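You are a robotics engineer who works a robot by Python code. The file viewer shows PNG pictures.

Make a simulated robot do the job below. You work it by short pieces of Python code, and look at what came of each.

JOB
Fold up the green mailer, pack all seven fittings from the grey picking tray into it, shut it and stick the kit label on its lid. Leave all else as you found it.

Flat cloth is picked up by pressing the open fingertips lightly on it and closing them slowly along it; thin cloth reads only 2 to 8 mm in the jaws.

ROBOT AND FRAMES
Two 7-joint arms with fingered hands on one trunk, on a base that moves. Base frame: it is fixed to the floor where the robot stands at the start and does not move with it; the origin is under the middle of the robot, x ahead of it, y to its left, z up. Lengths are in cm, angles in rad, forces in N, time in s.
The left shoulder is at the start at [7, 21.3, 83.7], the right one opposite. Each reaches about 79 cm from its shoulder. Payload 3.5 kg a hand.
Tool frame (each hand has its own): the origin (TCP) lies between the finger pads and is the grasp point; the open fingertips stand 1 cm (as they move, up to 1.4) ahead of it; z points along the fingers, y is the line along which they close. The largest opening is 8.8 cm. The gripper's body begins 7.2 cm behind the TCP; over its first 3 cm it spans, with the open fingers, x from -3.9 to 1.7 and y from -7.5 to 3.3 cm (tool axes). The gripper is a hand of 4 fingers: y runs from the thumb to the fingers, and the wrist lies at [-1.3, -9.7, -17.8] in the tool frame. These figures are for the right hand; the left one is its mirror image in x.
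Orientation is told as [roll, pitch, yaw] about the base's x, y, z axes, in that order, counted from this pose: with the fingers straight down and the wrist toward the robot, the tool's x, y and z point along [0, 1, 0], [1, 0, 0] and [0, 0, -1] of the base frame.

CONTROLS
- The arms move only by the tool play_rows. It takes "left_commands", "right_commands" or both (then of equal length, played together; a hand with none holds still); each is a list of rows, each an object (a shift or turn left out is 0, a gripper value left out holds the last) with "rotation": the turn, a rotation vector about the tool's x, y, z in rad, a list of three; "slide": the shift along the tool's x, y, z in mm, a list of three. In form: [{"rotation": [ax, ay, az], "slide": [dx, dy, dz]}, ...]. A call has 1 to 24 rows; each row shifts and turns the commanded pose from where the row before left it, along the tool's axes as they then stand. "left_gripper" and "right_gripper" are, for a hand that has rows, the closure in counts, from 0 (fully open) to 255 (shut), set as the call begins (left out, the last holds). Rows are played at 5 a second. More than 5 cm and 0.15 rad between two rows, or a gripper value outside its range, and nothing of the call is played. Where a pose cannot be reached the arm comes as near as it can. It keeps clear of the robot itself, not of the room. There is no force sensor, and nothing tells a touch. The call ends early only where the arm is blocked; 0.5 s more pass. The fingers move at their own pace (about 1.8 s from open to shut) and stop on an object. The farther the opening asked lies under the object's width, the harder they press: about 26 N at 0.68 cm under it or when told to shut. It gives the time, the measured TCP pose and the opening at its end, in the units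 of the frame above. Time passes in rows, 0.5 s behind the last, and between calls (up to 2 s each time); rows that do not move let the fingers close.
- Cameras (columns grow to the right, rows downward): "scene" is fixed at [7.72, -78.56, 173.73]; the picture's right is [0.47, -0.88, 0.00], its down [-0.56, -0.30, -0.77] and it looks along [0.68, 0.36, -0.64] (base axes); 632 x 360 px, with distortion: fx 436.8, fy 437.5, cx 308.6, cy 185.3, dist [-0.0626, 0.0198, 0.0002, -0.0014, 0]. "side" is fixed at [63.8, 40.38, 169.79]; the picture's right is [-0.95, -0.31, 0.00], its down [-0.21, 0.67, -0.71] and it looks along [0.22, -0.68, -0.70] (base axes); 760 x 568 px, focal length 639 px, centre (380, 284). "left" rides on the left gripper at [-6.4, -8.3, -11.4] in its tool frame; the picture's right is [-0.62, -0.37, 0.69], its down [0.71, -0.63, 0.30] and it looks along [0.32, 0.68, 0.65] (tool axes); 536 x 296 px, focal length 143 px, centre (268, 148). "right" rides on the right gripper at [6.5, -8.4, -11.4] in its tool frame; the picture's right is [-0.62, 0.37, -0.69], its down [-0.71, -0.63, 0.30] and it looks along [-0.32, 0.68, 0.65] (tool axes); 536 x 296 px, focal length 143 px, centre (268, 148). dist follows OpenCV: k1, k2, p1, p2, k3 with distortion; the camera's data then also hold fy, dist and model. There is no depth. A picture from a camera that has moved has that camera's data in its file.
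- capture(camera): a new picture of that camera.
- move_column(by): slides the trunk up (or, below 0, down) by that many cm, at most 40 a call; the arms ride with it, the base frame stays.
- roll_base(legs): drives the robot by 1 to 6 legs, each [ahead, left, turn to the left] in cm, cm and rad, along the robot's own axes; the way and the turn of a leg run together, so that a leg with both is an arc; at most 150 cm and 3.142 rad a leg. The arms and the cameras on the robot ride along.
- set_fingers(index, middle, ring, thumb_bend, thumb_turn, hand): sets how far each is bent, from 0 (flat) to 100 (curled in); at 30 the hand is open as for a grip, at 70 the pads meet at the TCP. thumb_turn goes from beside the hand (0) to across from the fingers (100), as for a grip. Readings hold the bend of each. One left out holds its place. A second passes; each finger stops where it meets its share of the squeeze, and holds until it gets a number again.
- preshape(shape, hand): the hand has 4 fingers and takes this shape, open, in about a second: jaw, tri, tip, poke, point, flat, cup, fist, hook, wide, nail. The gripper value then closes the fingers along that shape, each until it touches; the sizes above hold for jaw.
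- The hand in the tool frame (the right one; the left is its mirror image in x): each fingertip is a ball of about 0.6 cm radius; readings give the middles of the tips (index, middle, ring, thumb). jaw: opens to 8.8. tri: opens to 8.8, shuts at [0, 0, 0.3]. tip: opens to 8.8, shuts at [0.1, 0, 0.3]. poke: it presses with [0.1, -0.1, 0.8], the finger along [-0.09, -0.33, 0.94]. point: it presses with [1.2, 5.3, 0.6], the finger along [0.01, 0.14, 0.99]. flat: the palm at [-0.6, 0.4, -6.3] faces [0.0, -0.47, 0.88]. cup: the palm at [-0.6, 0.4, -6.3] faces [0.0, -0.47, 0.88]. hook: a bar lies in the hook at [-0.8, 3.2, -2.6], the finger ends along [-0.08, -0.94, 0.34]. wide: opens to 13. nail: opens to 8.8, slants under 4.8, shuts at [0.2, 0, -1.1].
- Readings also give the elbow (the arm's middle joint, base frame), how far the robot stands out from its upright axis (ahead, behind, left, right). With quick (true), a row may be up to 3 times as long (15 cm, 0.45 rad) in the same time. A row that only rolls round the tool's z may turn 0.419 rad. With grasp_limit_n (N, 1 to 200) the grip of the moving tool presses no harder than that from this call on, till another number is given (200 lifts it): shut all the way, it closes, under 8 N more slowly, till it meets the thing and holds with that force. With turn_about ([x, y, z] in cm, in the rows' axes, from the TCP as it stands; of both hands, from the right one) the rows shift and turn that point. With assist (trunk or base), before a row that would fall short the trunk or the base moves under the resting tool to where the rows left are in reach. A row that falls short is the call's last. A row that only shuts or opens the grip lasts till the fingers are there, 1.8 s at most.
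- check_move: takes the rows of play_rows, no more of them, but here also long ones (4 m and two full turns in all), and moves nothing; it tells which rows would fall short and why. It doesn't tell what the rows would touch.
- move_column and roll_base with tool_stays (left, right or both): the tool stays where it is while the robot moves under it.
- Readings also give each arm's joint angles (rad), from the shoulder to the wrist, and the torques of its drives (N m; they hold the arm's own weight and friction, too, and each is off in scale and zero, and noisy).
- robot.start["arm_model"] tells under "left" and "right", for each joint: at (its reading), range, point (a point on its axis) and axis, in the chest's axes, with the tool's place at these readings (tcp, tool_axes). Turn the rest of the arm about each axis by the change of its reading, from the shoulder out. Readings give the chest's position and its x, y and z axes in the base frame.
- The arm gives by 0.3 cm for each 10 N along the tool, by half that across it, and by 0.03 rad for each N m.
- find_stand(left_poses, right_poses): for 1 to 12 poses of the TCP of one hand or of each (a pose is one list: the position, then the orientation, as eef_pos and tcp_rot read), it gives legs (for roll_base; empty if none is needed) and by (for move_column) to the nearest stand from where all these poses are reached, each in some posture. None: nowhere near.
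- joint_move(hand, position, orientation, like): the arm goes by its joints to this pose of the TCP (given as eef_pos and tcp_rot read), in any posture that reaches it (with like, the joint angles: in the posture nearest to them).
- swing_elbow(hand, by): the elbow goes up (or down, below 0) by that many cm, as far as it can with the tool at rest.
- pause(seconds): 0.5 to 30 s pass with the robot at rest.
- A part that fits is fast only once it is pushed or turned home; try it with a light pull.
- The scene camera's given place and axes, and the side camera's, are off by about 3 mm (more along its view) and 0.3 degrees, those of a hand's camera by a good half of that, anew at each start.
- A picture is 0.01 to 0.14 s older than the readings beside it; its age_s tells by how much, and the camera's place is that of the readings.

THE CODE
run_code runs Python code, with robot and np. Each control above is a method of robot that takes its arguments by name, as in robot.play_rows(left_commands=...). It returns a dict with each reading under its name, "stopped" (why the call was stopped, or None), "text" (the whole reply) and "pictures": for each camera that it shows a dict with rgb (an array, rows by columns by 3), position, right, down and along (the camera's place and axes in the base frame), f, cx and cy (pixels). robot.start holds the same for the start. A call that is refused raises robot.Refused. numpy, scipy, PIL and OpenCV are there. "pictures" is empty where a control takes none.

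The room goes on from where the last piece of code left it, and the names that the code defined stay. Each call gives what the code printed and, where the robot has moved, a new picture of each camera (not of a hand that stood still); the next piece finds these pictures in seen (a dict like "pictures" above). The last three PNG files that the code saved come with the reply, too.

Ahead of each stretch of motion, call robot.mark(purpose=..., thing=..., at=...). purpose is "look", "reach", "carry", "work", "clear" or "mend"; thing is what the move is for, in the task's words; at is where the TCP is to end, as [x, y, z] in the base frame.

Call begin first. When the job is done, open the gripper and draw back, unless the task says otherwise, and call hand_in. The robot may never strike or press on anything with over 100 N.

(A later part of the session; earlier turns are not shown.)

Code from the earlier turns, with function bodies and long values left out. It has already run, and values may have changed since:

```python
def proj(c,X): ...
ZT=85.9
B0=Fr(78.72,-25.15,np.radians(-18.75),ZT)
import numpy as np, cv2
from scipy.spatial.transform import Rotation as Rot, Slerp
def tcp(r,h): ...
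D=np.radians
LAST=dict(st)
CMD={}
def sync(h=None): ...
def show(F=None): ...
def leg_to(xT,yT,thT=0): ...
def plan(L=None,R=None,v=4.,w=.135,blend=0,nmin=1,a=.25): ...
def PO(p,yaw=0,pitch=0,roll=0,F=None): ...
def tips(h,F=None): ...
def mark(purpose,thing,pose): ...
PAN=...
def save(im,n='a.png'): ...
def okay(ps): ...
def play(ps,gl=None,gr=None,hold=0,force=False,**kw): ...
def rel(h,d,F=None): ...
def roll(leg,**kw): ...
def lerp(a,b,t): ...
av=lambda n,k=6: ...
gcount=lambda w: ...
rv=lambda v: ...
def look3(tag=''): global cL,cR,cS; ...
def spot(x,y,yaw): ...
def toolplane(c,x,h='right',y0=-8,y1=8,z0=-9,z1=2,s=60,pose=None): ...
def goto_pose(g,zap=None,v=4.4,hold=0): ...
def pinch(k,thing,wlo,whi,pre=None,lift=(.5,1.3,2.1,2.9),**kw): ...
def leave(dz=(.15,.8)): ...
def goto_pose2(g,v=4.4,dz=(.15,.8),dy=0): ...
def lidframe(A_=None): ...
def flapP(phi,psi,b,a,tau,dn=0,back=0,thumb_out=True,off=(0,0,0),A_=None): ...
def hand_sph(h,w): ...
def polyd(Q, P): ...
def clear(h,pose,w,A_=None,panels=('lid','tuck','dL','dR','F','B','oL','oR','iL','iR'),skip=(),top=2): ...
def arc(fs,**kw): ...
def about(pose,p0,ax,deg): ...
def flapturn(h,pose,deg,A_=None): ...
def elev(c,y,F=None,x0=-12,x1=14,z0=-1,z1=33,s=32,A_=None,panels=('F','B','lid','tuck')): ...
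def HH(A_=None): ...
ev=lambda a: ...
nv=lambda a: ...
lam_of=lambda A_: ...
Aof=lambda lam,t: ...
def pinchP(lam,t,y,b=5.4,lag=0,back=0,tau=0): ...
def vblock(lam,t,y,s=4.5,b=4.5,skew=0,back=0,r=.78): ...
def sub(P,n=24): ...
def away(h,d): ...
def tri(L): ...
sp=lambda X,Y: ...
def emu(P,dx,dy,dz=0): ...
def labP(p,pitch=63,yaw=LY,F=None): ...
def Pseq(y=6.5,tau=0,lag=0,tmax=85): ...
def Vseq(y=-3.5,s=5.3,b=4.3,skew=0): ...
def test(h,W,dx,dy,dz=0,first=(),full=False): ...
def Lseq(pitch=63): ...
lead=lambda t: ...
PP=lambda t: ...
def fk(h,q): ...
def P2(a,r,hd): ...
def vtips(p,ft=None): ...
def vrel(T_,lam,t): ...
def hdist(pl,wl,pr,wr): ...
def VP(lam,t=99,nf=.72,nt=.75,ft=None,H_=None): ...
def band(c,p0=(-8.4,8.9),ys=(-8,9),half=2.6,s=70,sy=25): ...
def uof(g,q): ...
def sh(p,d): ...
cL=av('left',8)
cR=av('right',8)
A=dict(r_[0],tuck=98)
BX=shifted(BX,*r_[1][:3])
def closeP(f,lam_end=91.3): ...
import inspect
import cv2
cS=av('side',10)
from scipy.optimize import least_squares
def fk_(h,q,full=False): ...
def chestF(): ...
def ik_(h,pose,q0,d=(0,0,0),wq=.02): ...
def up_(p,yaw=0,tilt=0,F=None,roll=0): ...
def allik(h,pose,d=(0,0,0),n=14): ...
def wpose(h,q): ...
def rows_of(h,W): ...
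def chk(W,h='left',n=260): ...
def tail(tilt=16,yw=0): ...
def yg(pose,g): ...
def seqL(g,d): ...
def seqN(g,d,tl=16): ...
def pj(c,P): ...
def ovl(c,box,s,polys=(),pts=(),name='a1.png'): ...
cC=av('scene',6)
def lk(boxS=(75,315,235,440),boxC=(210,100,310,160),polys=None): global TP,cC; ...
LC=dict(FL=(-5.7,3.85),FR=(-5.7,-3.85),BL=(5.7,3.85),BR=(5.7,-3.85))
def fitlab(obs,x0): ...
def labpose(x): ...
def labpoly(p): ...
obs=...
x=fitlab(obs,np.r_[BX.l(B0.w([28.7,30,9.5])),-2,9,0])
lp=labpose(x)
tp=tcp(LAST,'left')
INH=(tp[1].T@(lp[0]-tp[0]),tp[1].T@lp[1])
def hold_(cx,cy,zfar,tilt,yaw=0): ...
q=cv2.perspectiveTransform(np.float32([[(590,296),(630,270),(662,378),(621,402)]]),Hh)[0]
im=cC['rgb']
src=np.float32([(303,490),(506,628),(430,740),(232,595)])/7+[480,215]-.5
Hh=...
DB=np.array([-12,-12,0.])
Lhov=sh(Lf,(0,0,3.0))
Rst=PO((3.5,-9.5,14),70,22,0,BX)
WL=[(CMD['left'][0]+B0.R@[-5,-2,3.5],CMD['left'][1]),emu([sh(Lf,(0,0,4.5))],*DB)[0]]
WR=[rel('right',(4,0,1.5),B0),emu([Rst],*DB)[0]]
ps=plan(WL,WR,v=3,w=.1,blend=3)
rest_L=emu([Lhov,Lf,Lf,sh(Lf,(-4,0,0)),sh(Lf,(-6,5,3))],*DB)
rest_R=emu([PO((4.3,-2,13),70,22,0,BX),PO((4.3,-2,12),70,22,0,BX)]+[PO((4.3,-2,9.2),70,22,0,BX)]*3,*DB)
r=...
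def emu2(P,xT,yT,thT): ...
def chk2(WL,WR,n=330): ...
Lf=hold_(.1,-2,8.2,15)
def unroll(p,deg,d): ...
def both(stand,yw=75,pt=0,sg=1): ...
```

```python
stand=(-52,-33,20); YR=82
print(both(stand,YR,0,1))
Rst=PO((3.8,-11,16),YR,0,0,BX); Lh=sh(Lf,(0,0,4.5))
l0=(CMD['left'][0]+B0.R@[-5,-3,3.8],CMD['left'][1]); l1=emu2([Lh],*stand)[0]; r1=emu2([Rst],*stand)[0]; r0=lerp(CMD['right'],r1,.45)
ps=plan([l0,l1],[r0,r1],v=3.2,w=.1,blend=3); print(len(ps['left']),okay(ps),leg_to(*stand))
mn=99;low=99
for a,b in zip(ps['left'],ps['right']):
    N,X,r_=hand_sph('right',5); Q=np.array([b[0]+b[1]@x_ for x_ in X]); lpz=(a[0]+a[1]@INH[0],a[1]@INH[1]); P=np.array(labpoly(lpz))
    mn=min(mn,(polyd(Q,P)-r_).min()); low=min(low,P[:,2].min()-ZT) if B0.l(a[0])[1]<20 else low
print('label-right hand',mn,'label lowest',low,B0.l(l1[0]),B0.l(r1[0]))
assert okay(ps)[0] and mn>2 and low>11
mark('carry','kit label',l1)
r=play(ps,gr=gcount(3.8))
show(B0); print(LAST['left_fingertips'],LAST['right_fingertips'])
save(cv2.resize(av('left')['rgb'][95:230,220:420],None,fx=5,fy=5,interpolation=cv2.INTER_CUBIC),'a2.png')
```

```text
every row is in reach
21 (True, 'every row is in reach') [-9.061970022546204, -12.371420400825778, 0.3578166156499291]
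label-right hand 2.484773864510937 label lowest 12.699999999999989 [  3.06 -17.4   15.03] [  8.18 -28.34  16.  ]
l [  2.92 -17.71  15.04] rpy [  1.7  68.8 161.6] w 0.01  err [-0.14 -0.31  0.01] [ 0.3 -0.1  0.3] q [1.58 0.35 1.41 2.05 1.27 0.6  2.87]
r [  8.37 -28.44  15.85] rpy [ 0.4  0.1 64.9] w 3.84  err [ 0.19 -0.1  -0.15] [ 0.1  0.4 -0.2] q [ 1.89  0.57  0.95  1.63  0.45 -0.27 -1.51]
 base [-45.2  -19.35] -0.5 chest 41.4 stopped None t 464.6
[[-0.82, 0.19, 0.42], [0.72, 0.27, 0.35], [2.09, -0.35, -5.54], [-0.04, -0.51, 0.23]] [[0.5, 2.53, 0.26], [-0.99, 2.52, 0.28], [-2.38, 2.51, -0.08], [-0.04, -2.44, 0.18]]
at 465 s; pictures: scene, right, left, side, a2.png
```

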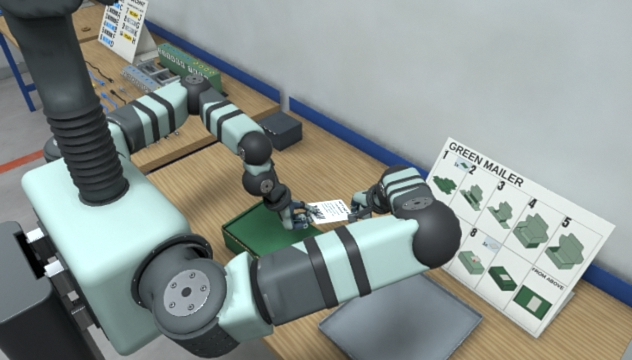

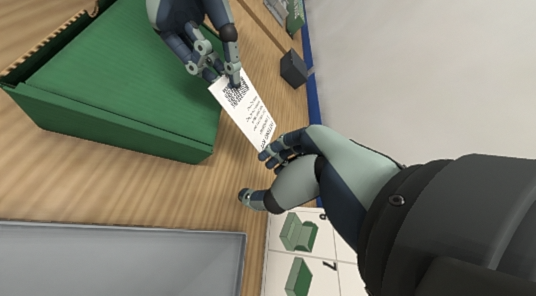

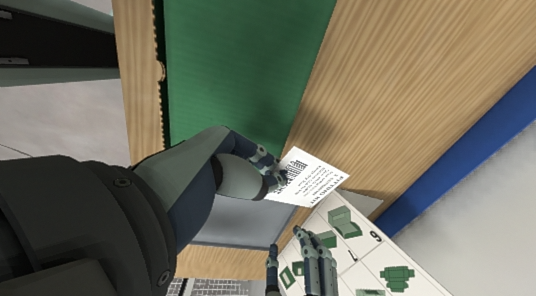

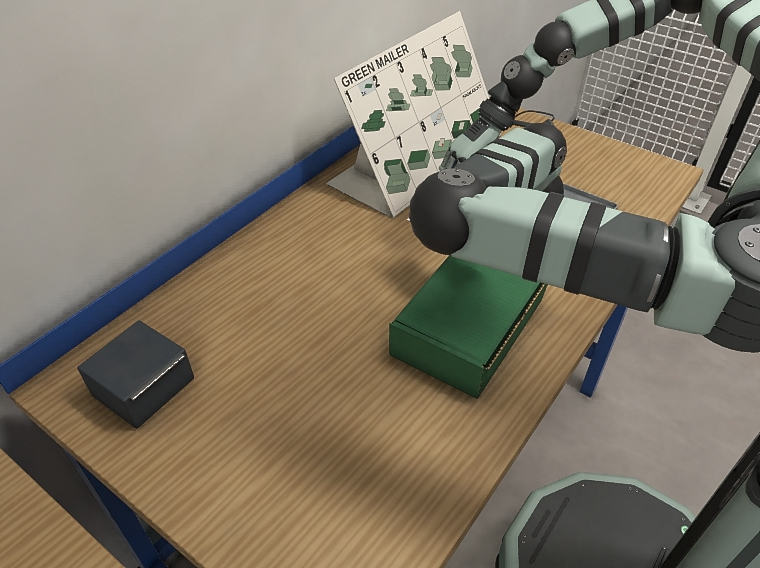

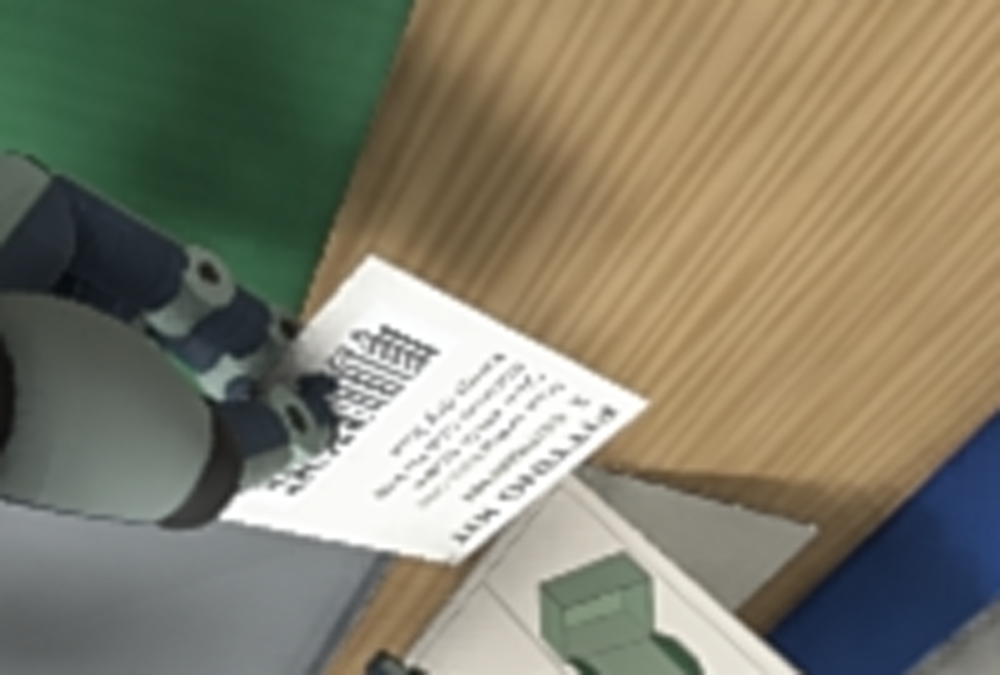

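```python
mark('carry','kit label',Lh)
r=roll(leg_to(*stand)); print(r['stopped']); sync(); show(BX)
look3(); cC=av('scene',6)
tp=tcp(LAST,'left'); LPn=labpoly((tp[0]+tp[1]@INH[0],tp[1]@INH[1])); lid=[BX.w(p) for p in[(-7.8,11.75,7.95),(-7.8,-11.75,7.95),(8.2,-11.75,8.2),(8.2,11.75,8.2)]]
TP=[B0.w(t) for h in('left','right') for t in tips(h,B0)]
ovl(cR,(60,0,400,230),4,[LPn,lid],TP,'a1.png'); ovl(cL,(180,20,460,296),4,[LPn,lid],TP,'a2.png'); ovl(cS,(360,200,580,410),5,[LPn,lid],TP,'a3.png');
```

```text
None
l [-4.53 -2.5  15.08] rpy [  1.9  68.8 178.7] w 0.01  err [0. 0. 0.] [0. 0. 0.] q [1.58 0.35 1.41 2.05 1.27 0.6  2.87]
r [  3.7  -11.05  15.78] rpy [ 0.1 -0.3 82.5] w 3.84  err [0. 0. 0.] [0. 0. 0.] q [ 1.89  0.57  0.95  1.62  0.45 -0.27 -1.52]
 base [-52.27 -33.69] 20.1 chest 41.3 stopped None t 466.7
at 467 s; pictures: scene, right, left, side, a1.png, a2.png, a3.png
```

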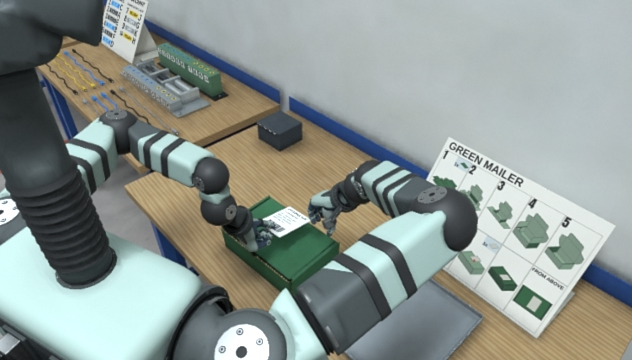

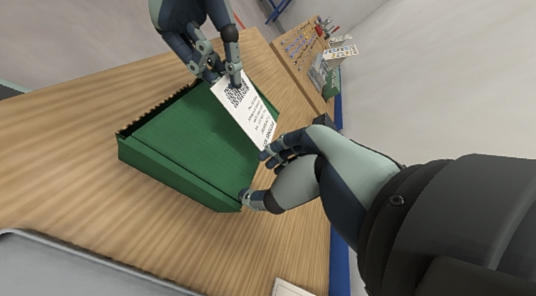

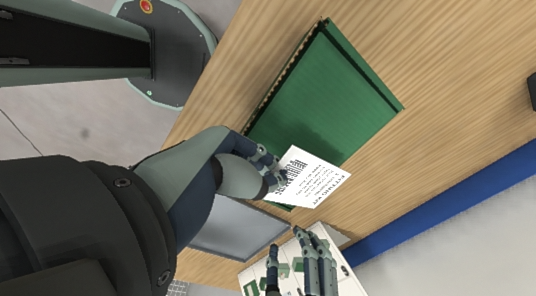

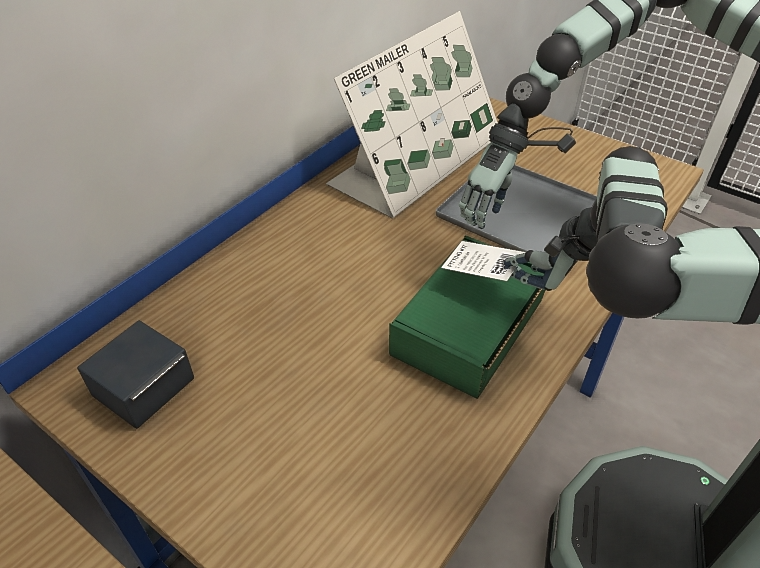

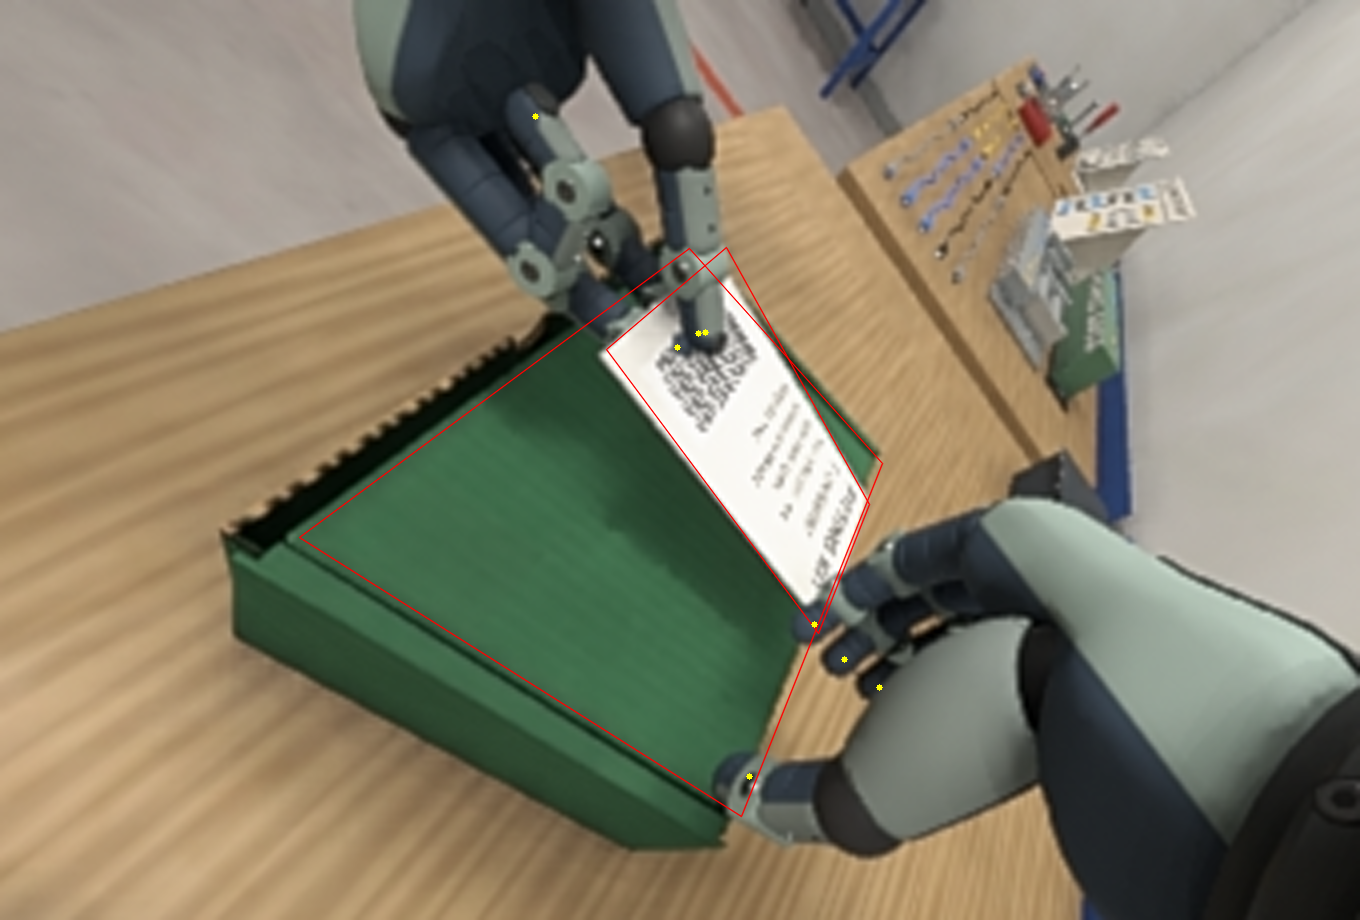

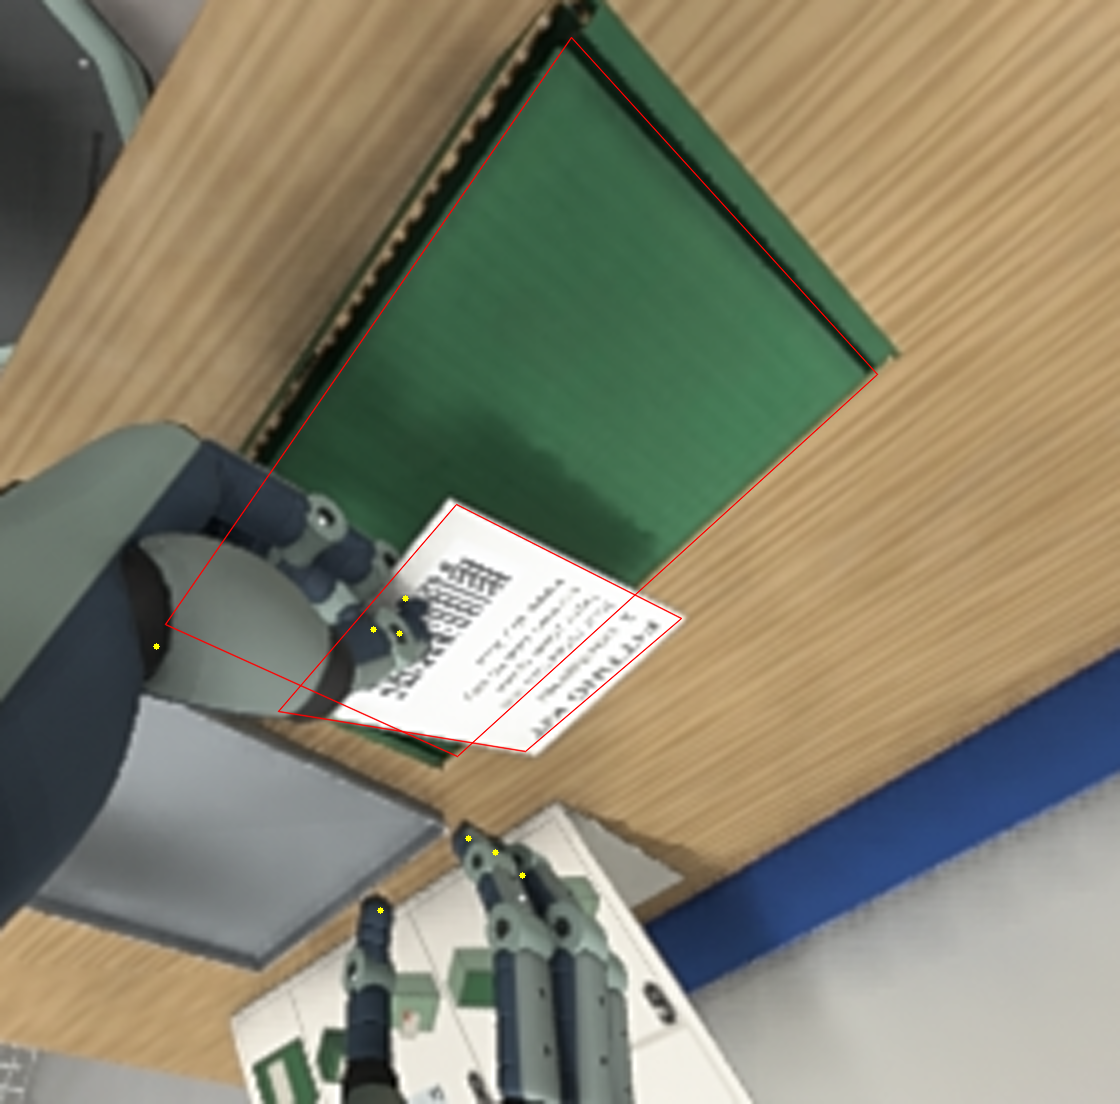

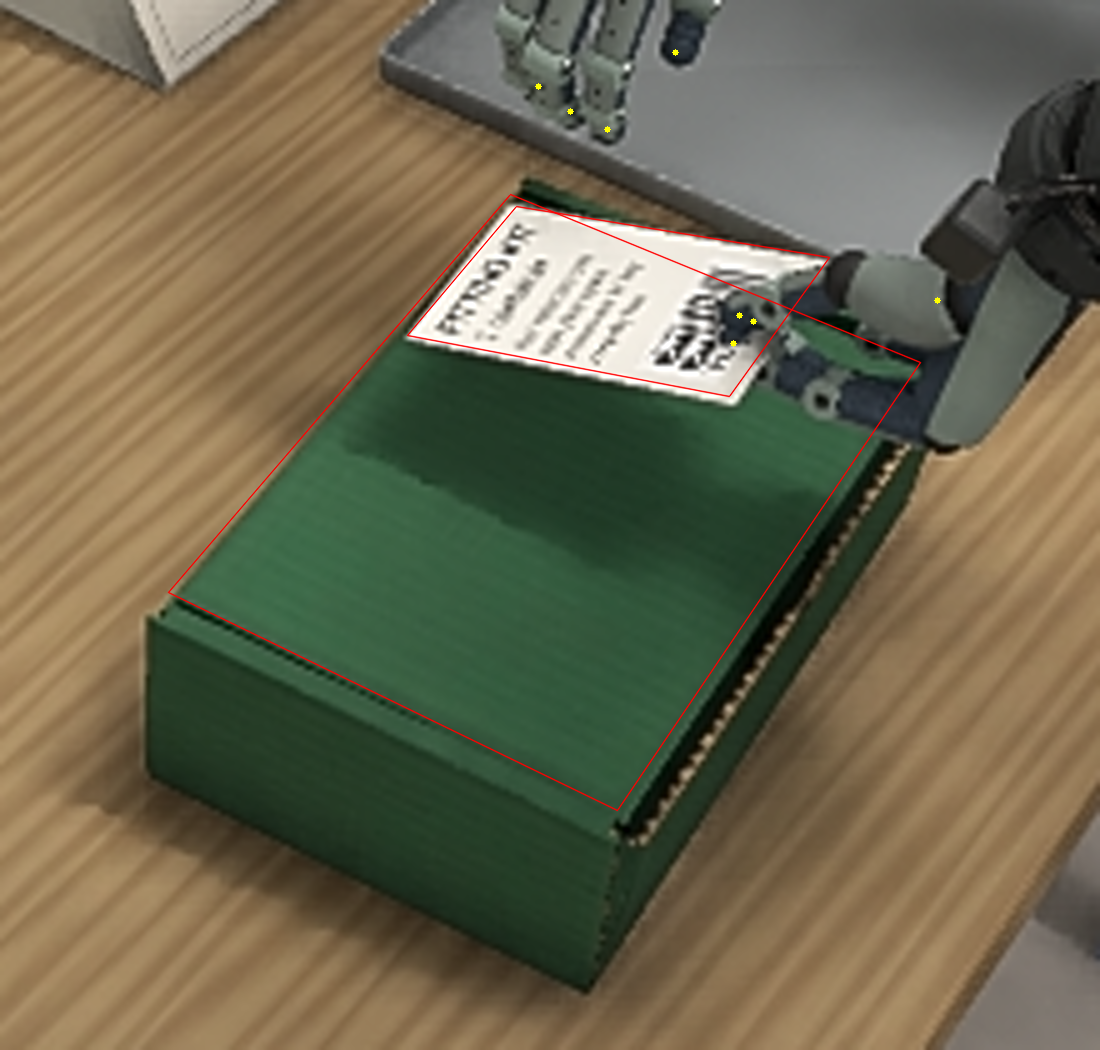

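```python
def UV(o,s,uv): return (o[0]+uv[0]/s,o[1]+uv[1]/s)
obs=[(cS,k,UV((360,200),5,uv)) for k,uv in dict(BL=(407,337),BR=(513,203),FR=(829,257),FL=(735,404)).items()]
obs+=[(cR,k,UV((60,0),4,uv)) for k,uv in dict(FR=(599,353),BR=(806,607),BL=(869,500)).items()]
obs+=[(cL,k,UV((180,20),4,uv)) for k,uv in dict(FL=(450,497),BL=(684,617),BR=(533,757)).items()]
x=fitlab(obs,np.r_[0,-2.5,14,0,15,0.]); lp=labpose(x); print([BX.l(p) for p in labpoly(lp)])
print([BX.l(p) for p in LPn])
ovl(cC,(215,180,355,300),8,[labpoly(lp),lid],TP,'a1.png')
ovl(cS,(360,200,580,410),5,[],[],'a3.png'); ovl(cR,(60,0,400,230),4,[labpoly(lp)],[],'a2.png');
```

```text
label BX [-0.14 -2.34 14.25  1.31 13.61  0.62] res [ 0.6  0.1  0.5  1.1  0.7  1.1  0.2 -0.4  0.3 -1.5  3.9  5.   0.4 -0.8 -0.4 -0.2  0.5 -0.6 -0.9 -1.7]
[array([-5.75,  1.39, 15.63]), array([-5.6 , -6.31, 15.55]), array([ 5.48, -6.06, 12.86]), array([ 5.32,  1.64, 12.94])]
[array([-5.49,  1.35, 15.71]), array([-5.46, -6.35, 15.68]), array([ 5.56, -6.28, 12.74]), array([ 5.52,  1.42, 12.77])]
at 467 s; pictures: a1.png, a3.png, a2.png
```

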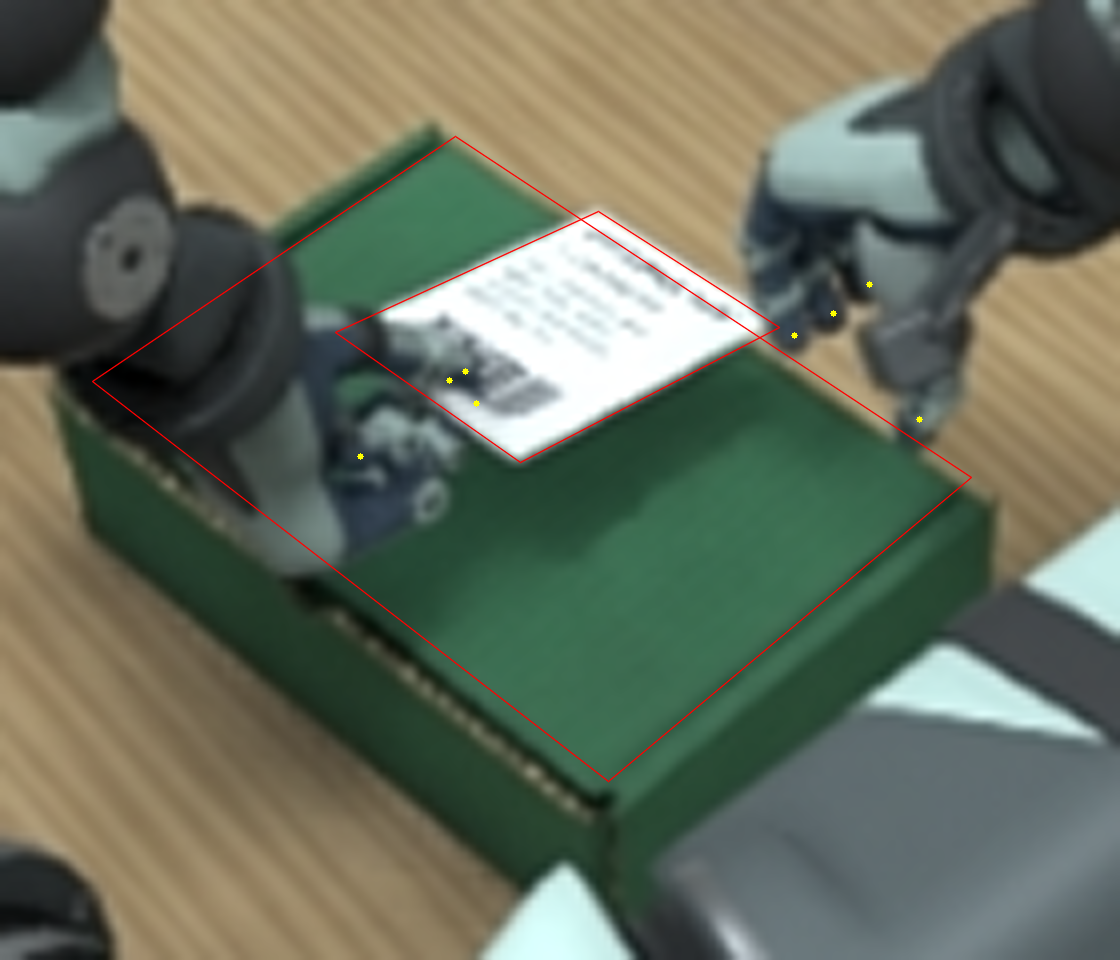

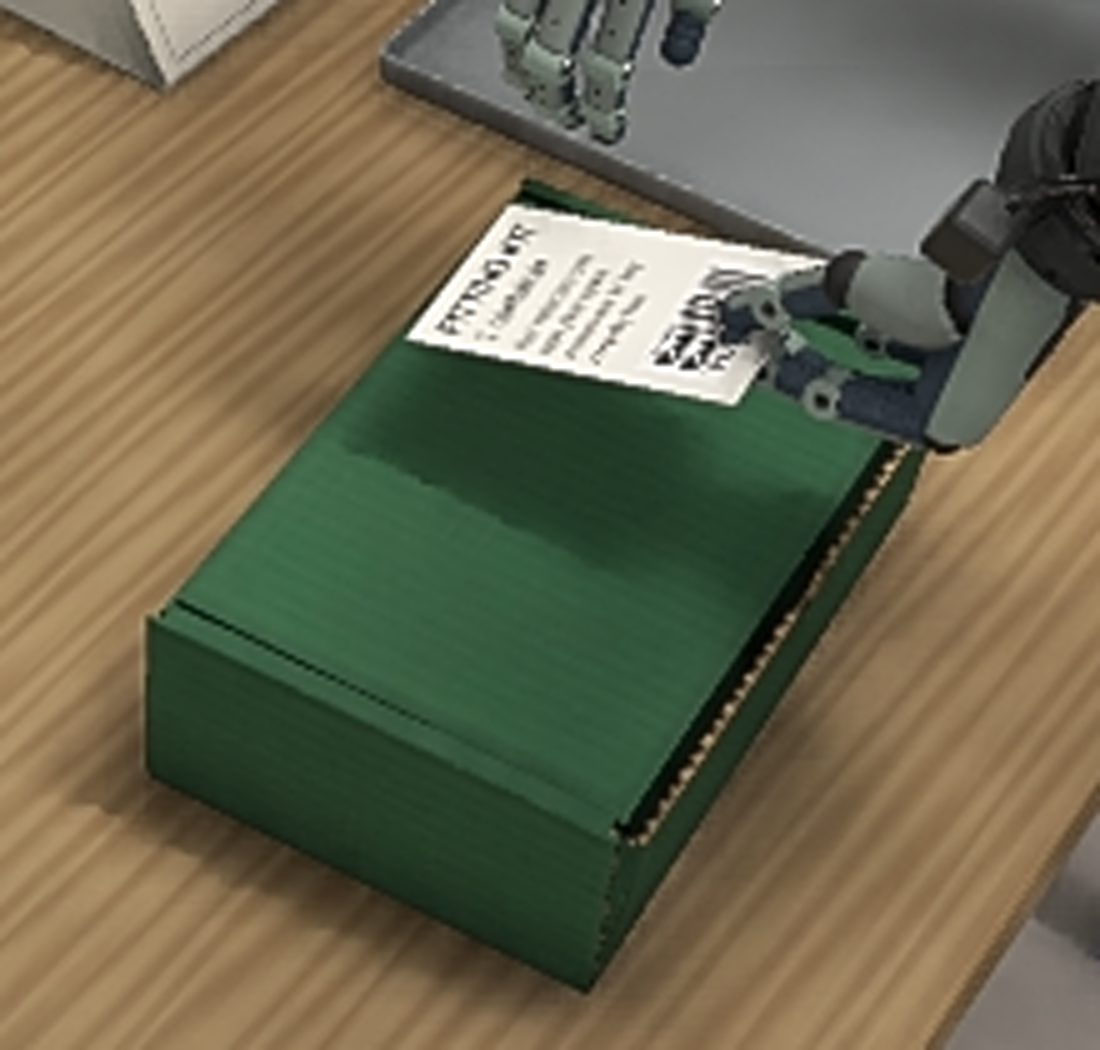

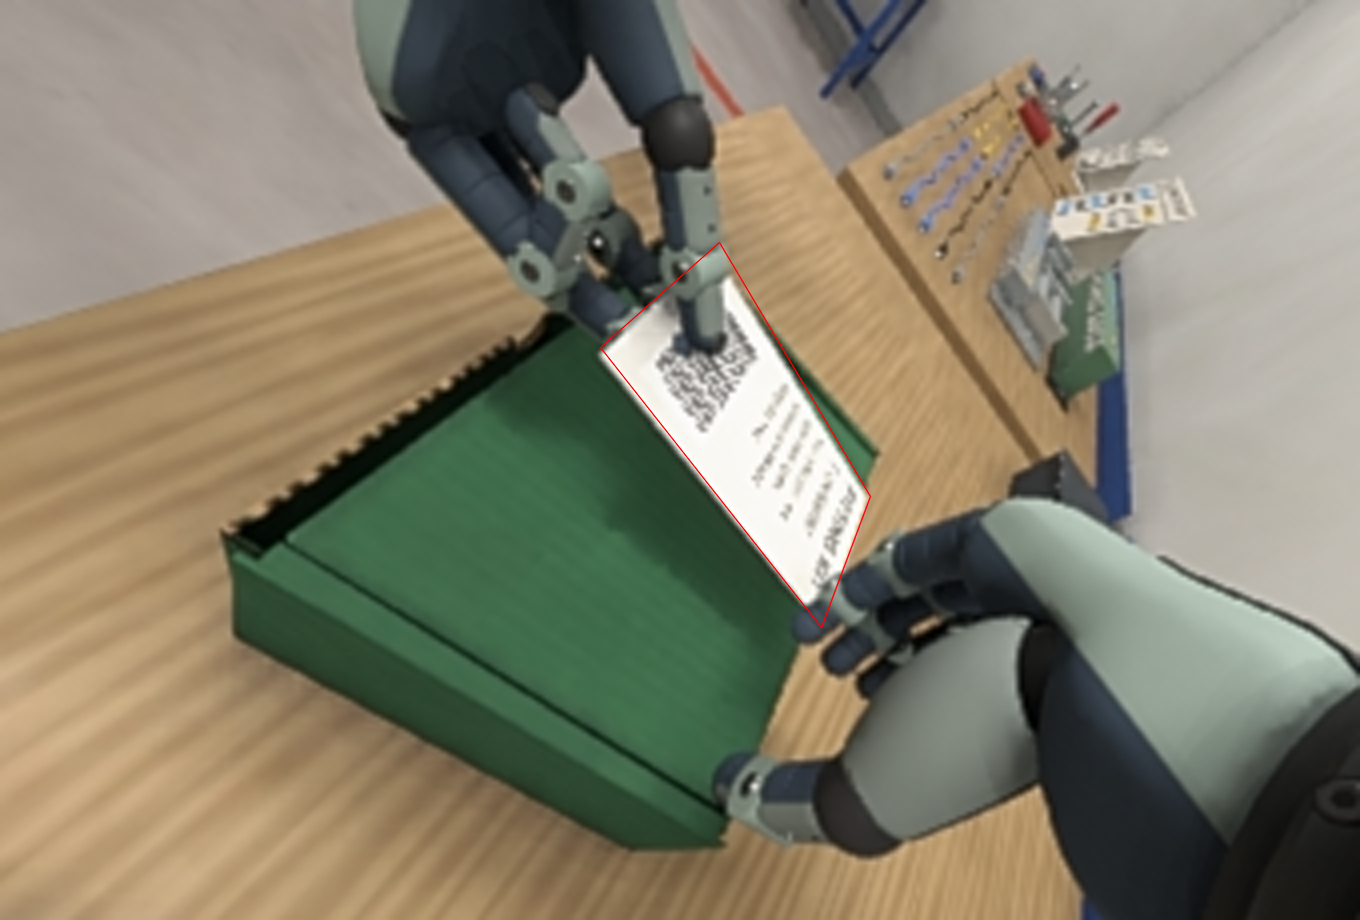

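```python
obs2=[o for o in obs if not(o[0] is cR and o[1]=='BR')]+[(cC,k,UV((215,180),8,uv)) for k,uv in dict(BL=(597,207),FR=(521,463)).items()]
x=fitlab(obs2,x); lp=labpose(x); print([BX.l(p) for p in labpoly(lp)])
tp=tcp(LAST,'left'); INH=(tp[1].T@(lp[0]-tp[0]),tp[1].T@lp[1])
h_=lambda o,s,uv:np.array(UV(o,s,uv))-.5
t=tri([(cS,h_((360,200),5,(820,400))),(cL,h_((180,20),4,(323,517)))]); t=t[0] if isinstance(t,tuple) else t; print('index PIP',BX.l(t),tp[1].T@(t-tp[0]))
t=tri([(cC,h_((215,180),8,(430,500))),(cR,h_((60,0),4,(531,270)))]); t=t[0] if isinstance(t,tuple) else t; print('middle PIP',BX.l(t),tp[1].T@(t-tp[0]))
for nm,L_ in [('lid FR',[(cC,h_((215,180),8,(601,792))),(cR,h_((60,0),4,(287,541)))]),('lid FL',[(cS,h_((360,200),5,(625,820))),(cL,h_((180,20),4,(563,47)))]),('lid BL',[(cS,h_((360,200),5,(178,600))),(cL,h_((180,20),4,(868,372))),(cC,h_((215,180),8,(440,141)))])]:
    t=tri(L_); t=t[0] if isinstance(t,tuple) else t; print(nm,BX.l(t))
print(tips('left',BX),tips('right',BX))
```

```text
label BX [-0.03 -2.41 14.22  1.3  12.93 -0.65] res [ 0.3 -0.2  0.   0.   0.2  0.7 -0.2 -0.   0.8 -0.2  0.5 -0.  -0.7 -0.   0.4 -0.1 -0.3 -0.4  0.7  0.6  0.5 -0.1]
[array([-5.68,  1.31, 15.45]), array([-5.48, -6.38, 15.54]), array([ 5.62, -6.13, 12.99]), array([ 5.43,  1.57, 12.9 ])]
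index PIP [-7.61 -0.92 14.87] [-1.41  1.32 -2.87]
middle PIP [-8.05 -5.23 14.83] [ 2.91  1.49 -3.04]
lid FR [ -8.01 -11.86   7.63]
lid FL [-7.87 11.61  7.53]
lid BL [ 7.85 11.71  8.1 ]
[[-4.27 -1.87 14.78]
 [-4.39 -3.15 14.81]
 [-9.67 -4.29 17.44]
 [-4.13 -2.48 15.47]] [[  3.53  -8.48  15.53]
 [  5.01  -8.68  15.51]
 [  6.39  -8.88  15.87]
 [  3.42 -13.48  15.59]]
at 467 s; pictures: none, as the robot has not moved
```

```python
Lf=hold_(-.1,-2,8.08,11)
Rpin=PO((4.1,-2,9.15),YR,0,0,BX); Rhov=sh(Rpin,(0,0,1.3))
WL=[sh(Lf,(0,0,1.2)),Lf,Lf]; WR=[sh(Rpin,(0,-4.5,5.3)),sh(Rpin,(0,-1,3)),Rhov]
ps=plan(WL,WR,v=1.3,w=.08,blend=1); print(len(ps['left']),okay(ps),BX.l(Lf[0]),hdist(Lf,0,Rpin,3.8))
mn=99
for a,b in zip(ps['left'],ps['right']):
    N,X,r_=hand_sph('right',3.8); Q=np.array([b[0]+b[1]@x_ for x_ in X]); P=np.array(labpoly((a[0]+a[1]@INH[0],a[1]@INH[1]))); mn=min(mn,(polyd(Q,P)-r_).min())
print(mn); assert okay(ps)[0] and mn>.8
mark('carry','kit label',Lf)
r=play(ps); show(BX)
def lk2(polys=True):
    global cC,TP,LPn
    look3(); cC=av('scene',6); tp=tcp(LAST,'left'); LPn=labpoly((tp[0]+tp[1]@INH[0],tp[1]@INH[1]))
    TP=[B0.w(t) for h in('left','right') for t in tips(h,B0)]; P=[TGT] if polys else []
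    ovl(cR,(100,20,380,230),5,P,[],'a1.png'); ovl(cL,(200,70,420,250),5,P,[],'a2.png'); ovl(cS,(400,210,570,370),7,P,[],'a3.png')
TGT=[BX.w([x_,y_,7.87+.032*x_]) for x_,y_ in[(-5.8,1.85),(-5.8,-5.85),(5.6,-5.85),(5.6,1.85)]]
lk2(); print(tips('left',BX),tips('right',BX))
```

```text
11 (True, 'every row is in reach') [-4.53 -1.99  9.87] 6.9
1.0785694133404582
l [-4.58 -2.01 10.19] rpy [  0.4  70.3 175.7] w 0.01  err [-0.05 -0.02  0.32] [-0.2  0.4 -0.1] q [1.47 0.39 1.32 1.99 1.08 0.74 2.67]
r [ 3.85 -1.96 10.6 ] rpy [-0.2  0.3 82. ] w 3.84  err [-0.25  0.04  0.15] [-0.3 -0.2 -0. ] q [ 1.72  0.26  0.96  1.32  0.38 -0.24 -1.45]
 base [-52.26 -33.7 ] 20.1 chest 41.3 stopped None t 469.4
[[-4.34 -1.22  9.89]
 [-4.4  -2.73  9.99]
 [-9.83 -3.67 12.39]
 [-4.1  -1.93 10.7 ]] [[ 3.71  0.61 10.33]
 [ 5.18  0.39 10.31]
 [ 6.56  0.19 10.68]
 [ 3.55 -4.38 10.43]]
at 469 s; pictures: scene, right, left, side, a1.png, a2.png, a3.png
```

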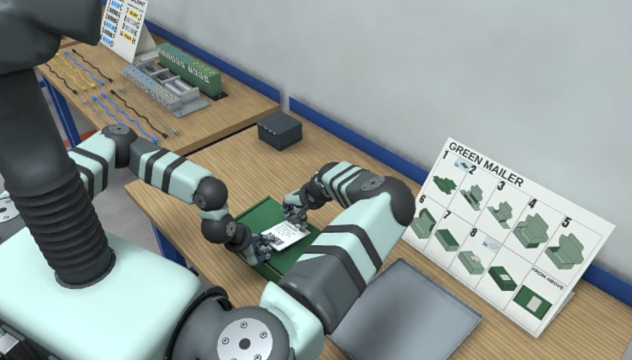

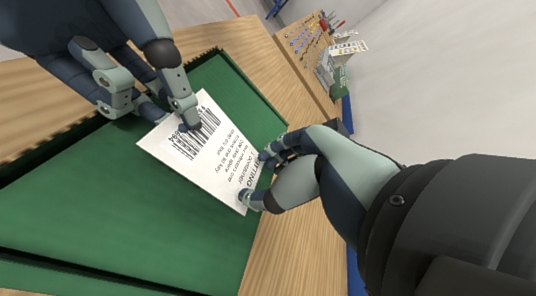

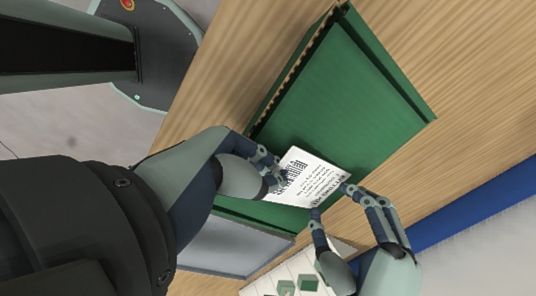

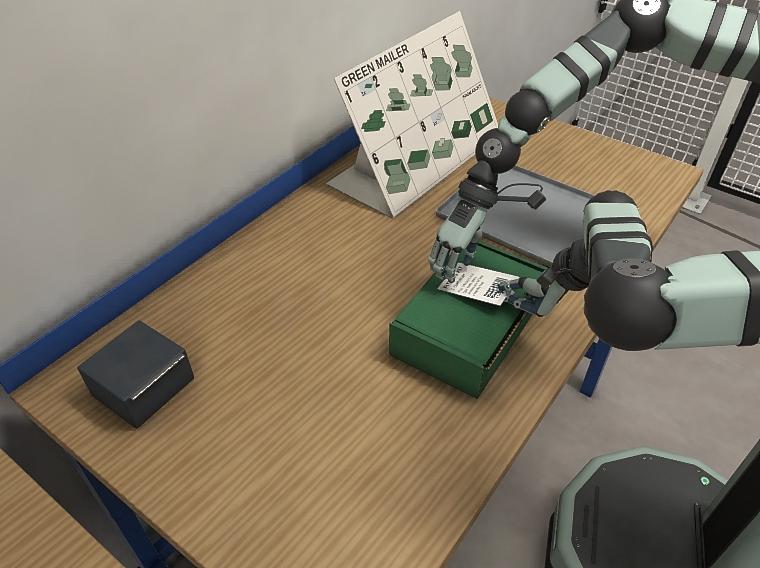

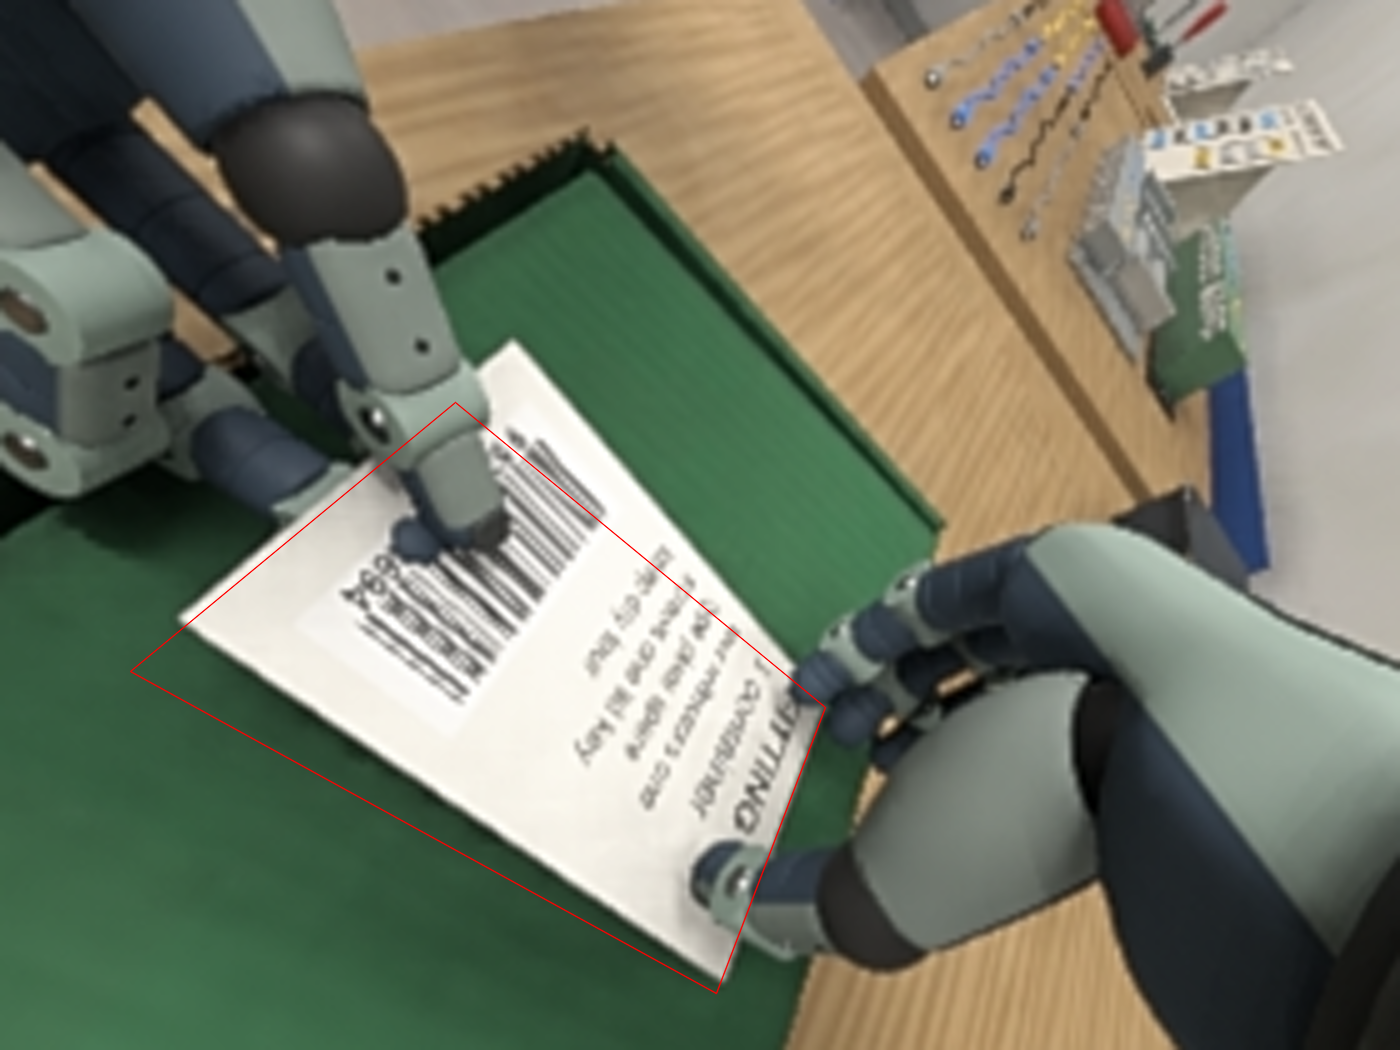

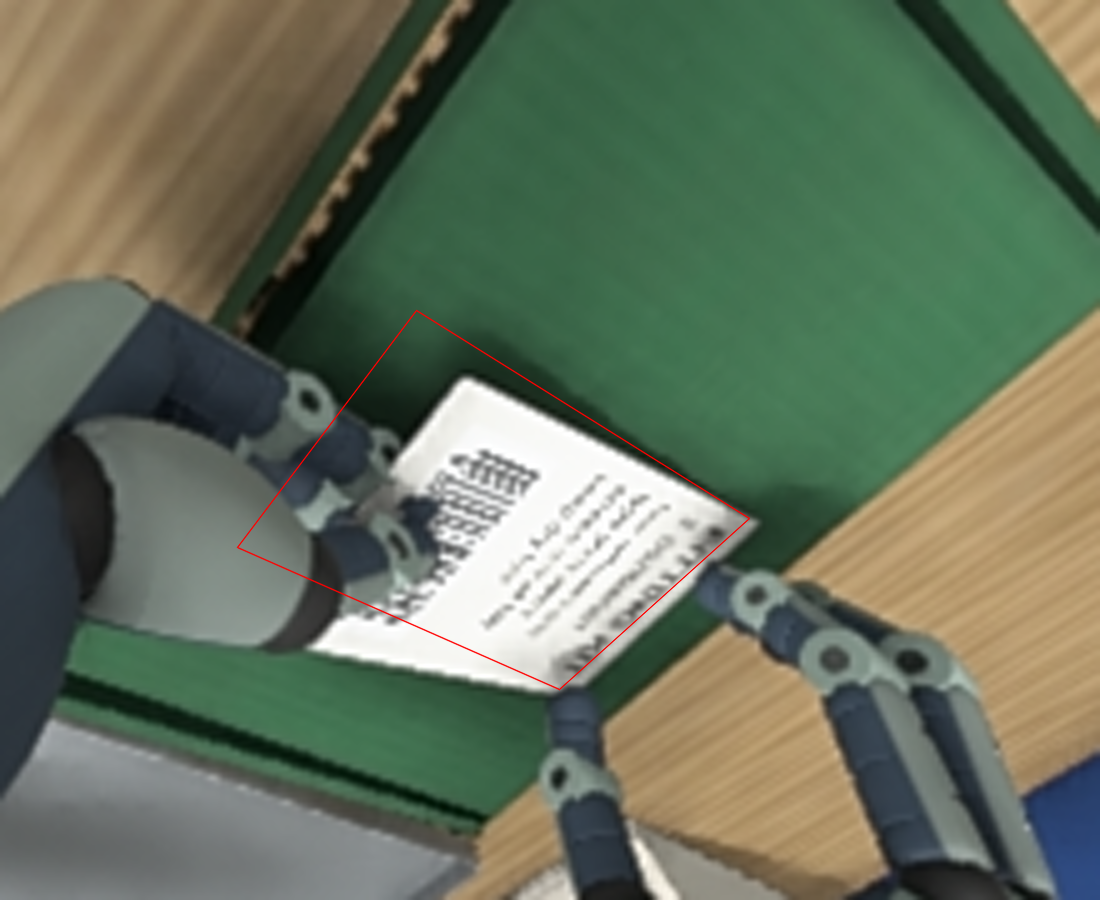

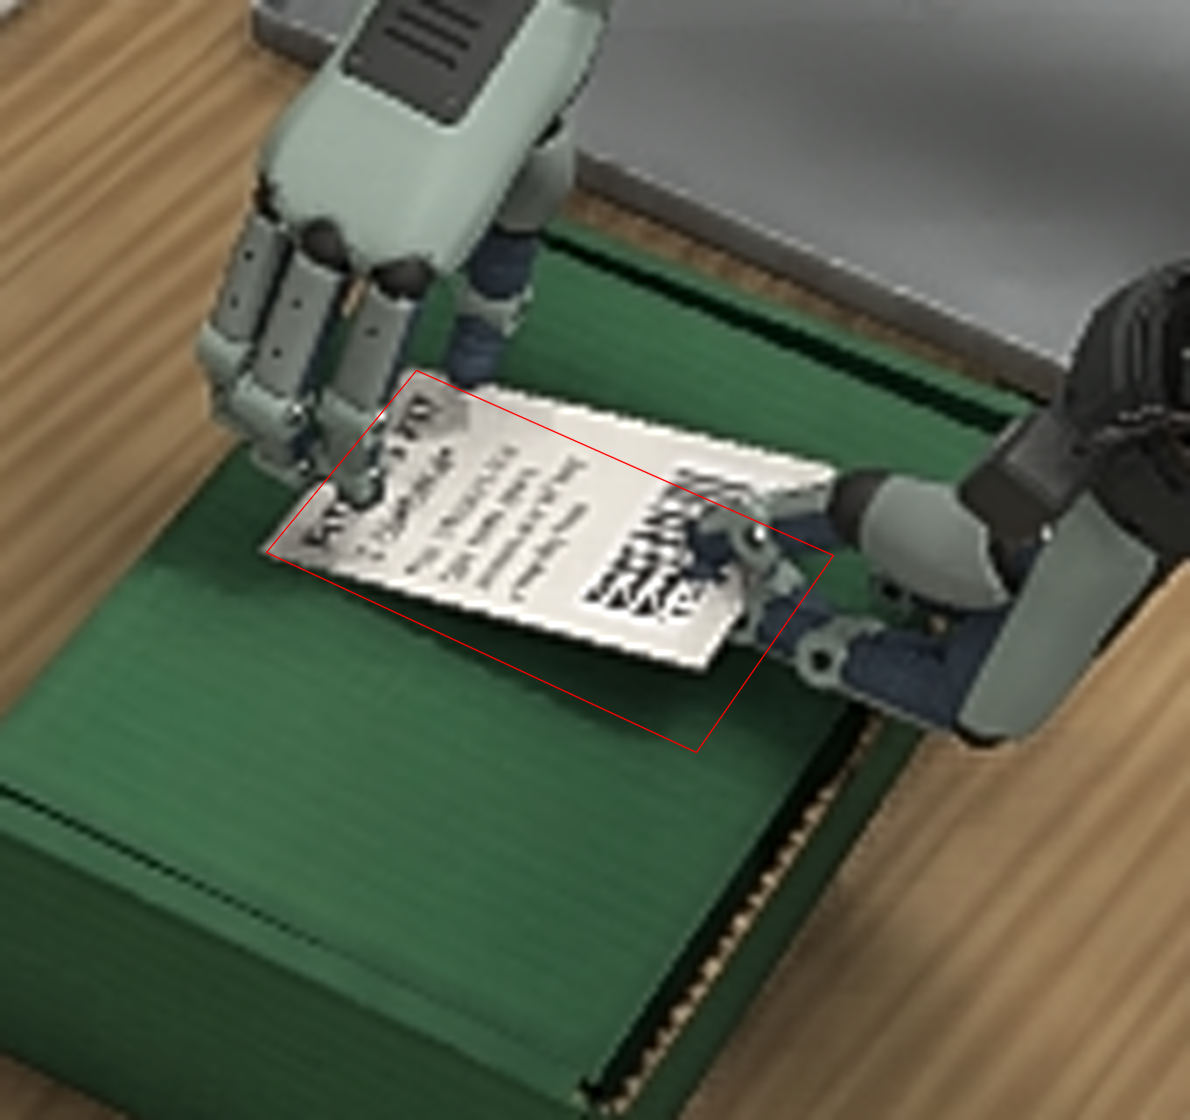

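```python
Rpin=PO((4.2,-2,9.0),YR,0,0,BX)
mark('work','kit label',Rpin)
ps=plan(None,[Rpin],v=.45,w=.05); r=play(ps); show(BX); print(tips('right',BX),LAST['right_fingertips'],LAST['left_bend'])
lk2()
```

```text
l [-4.58 -2.   10.18] rpy [  0.4  70.3 175.7] w 0.01  err [-0.06 -0.01  0.31] [-0.2  0.4 -0.1] q [1.47 0.39 1.32 1.98 1.08 0.74 2.67]
r [ 4.02 -1.86  9.63] rpy [-0.2  0.4 82. ] w 3.92  err [-0.18  0.14  0.63] [-0.4 -0.2 -0. ] q [ 1.7   0.25  0.95  1.29  0.36 -0.25 -1.46]
 base [-52.26 -33.7 ] 20.1 chest 41.3 stopped None t 470.6
[[ 3.88  0.71  9.35]
 [ 5.35  0.49  9.34]
 [ 6.73  0.29  9.7 ]
 [ 3.56 -4.44  9.47]] [[0.5, 2.53, 0.26], [-0.99, 2.52, 0.28], [-2.38, 2.51, -0.08], [0.1, -2.61, 0.18]] [70.0, 71.0, 100.0, 70.0, 100.0]
at 471 s; pictures: scene, right, side, a1.png, a2.png, a3.png
```

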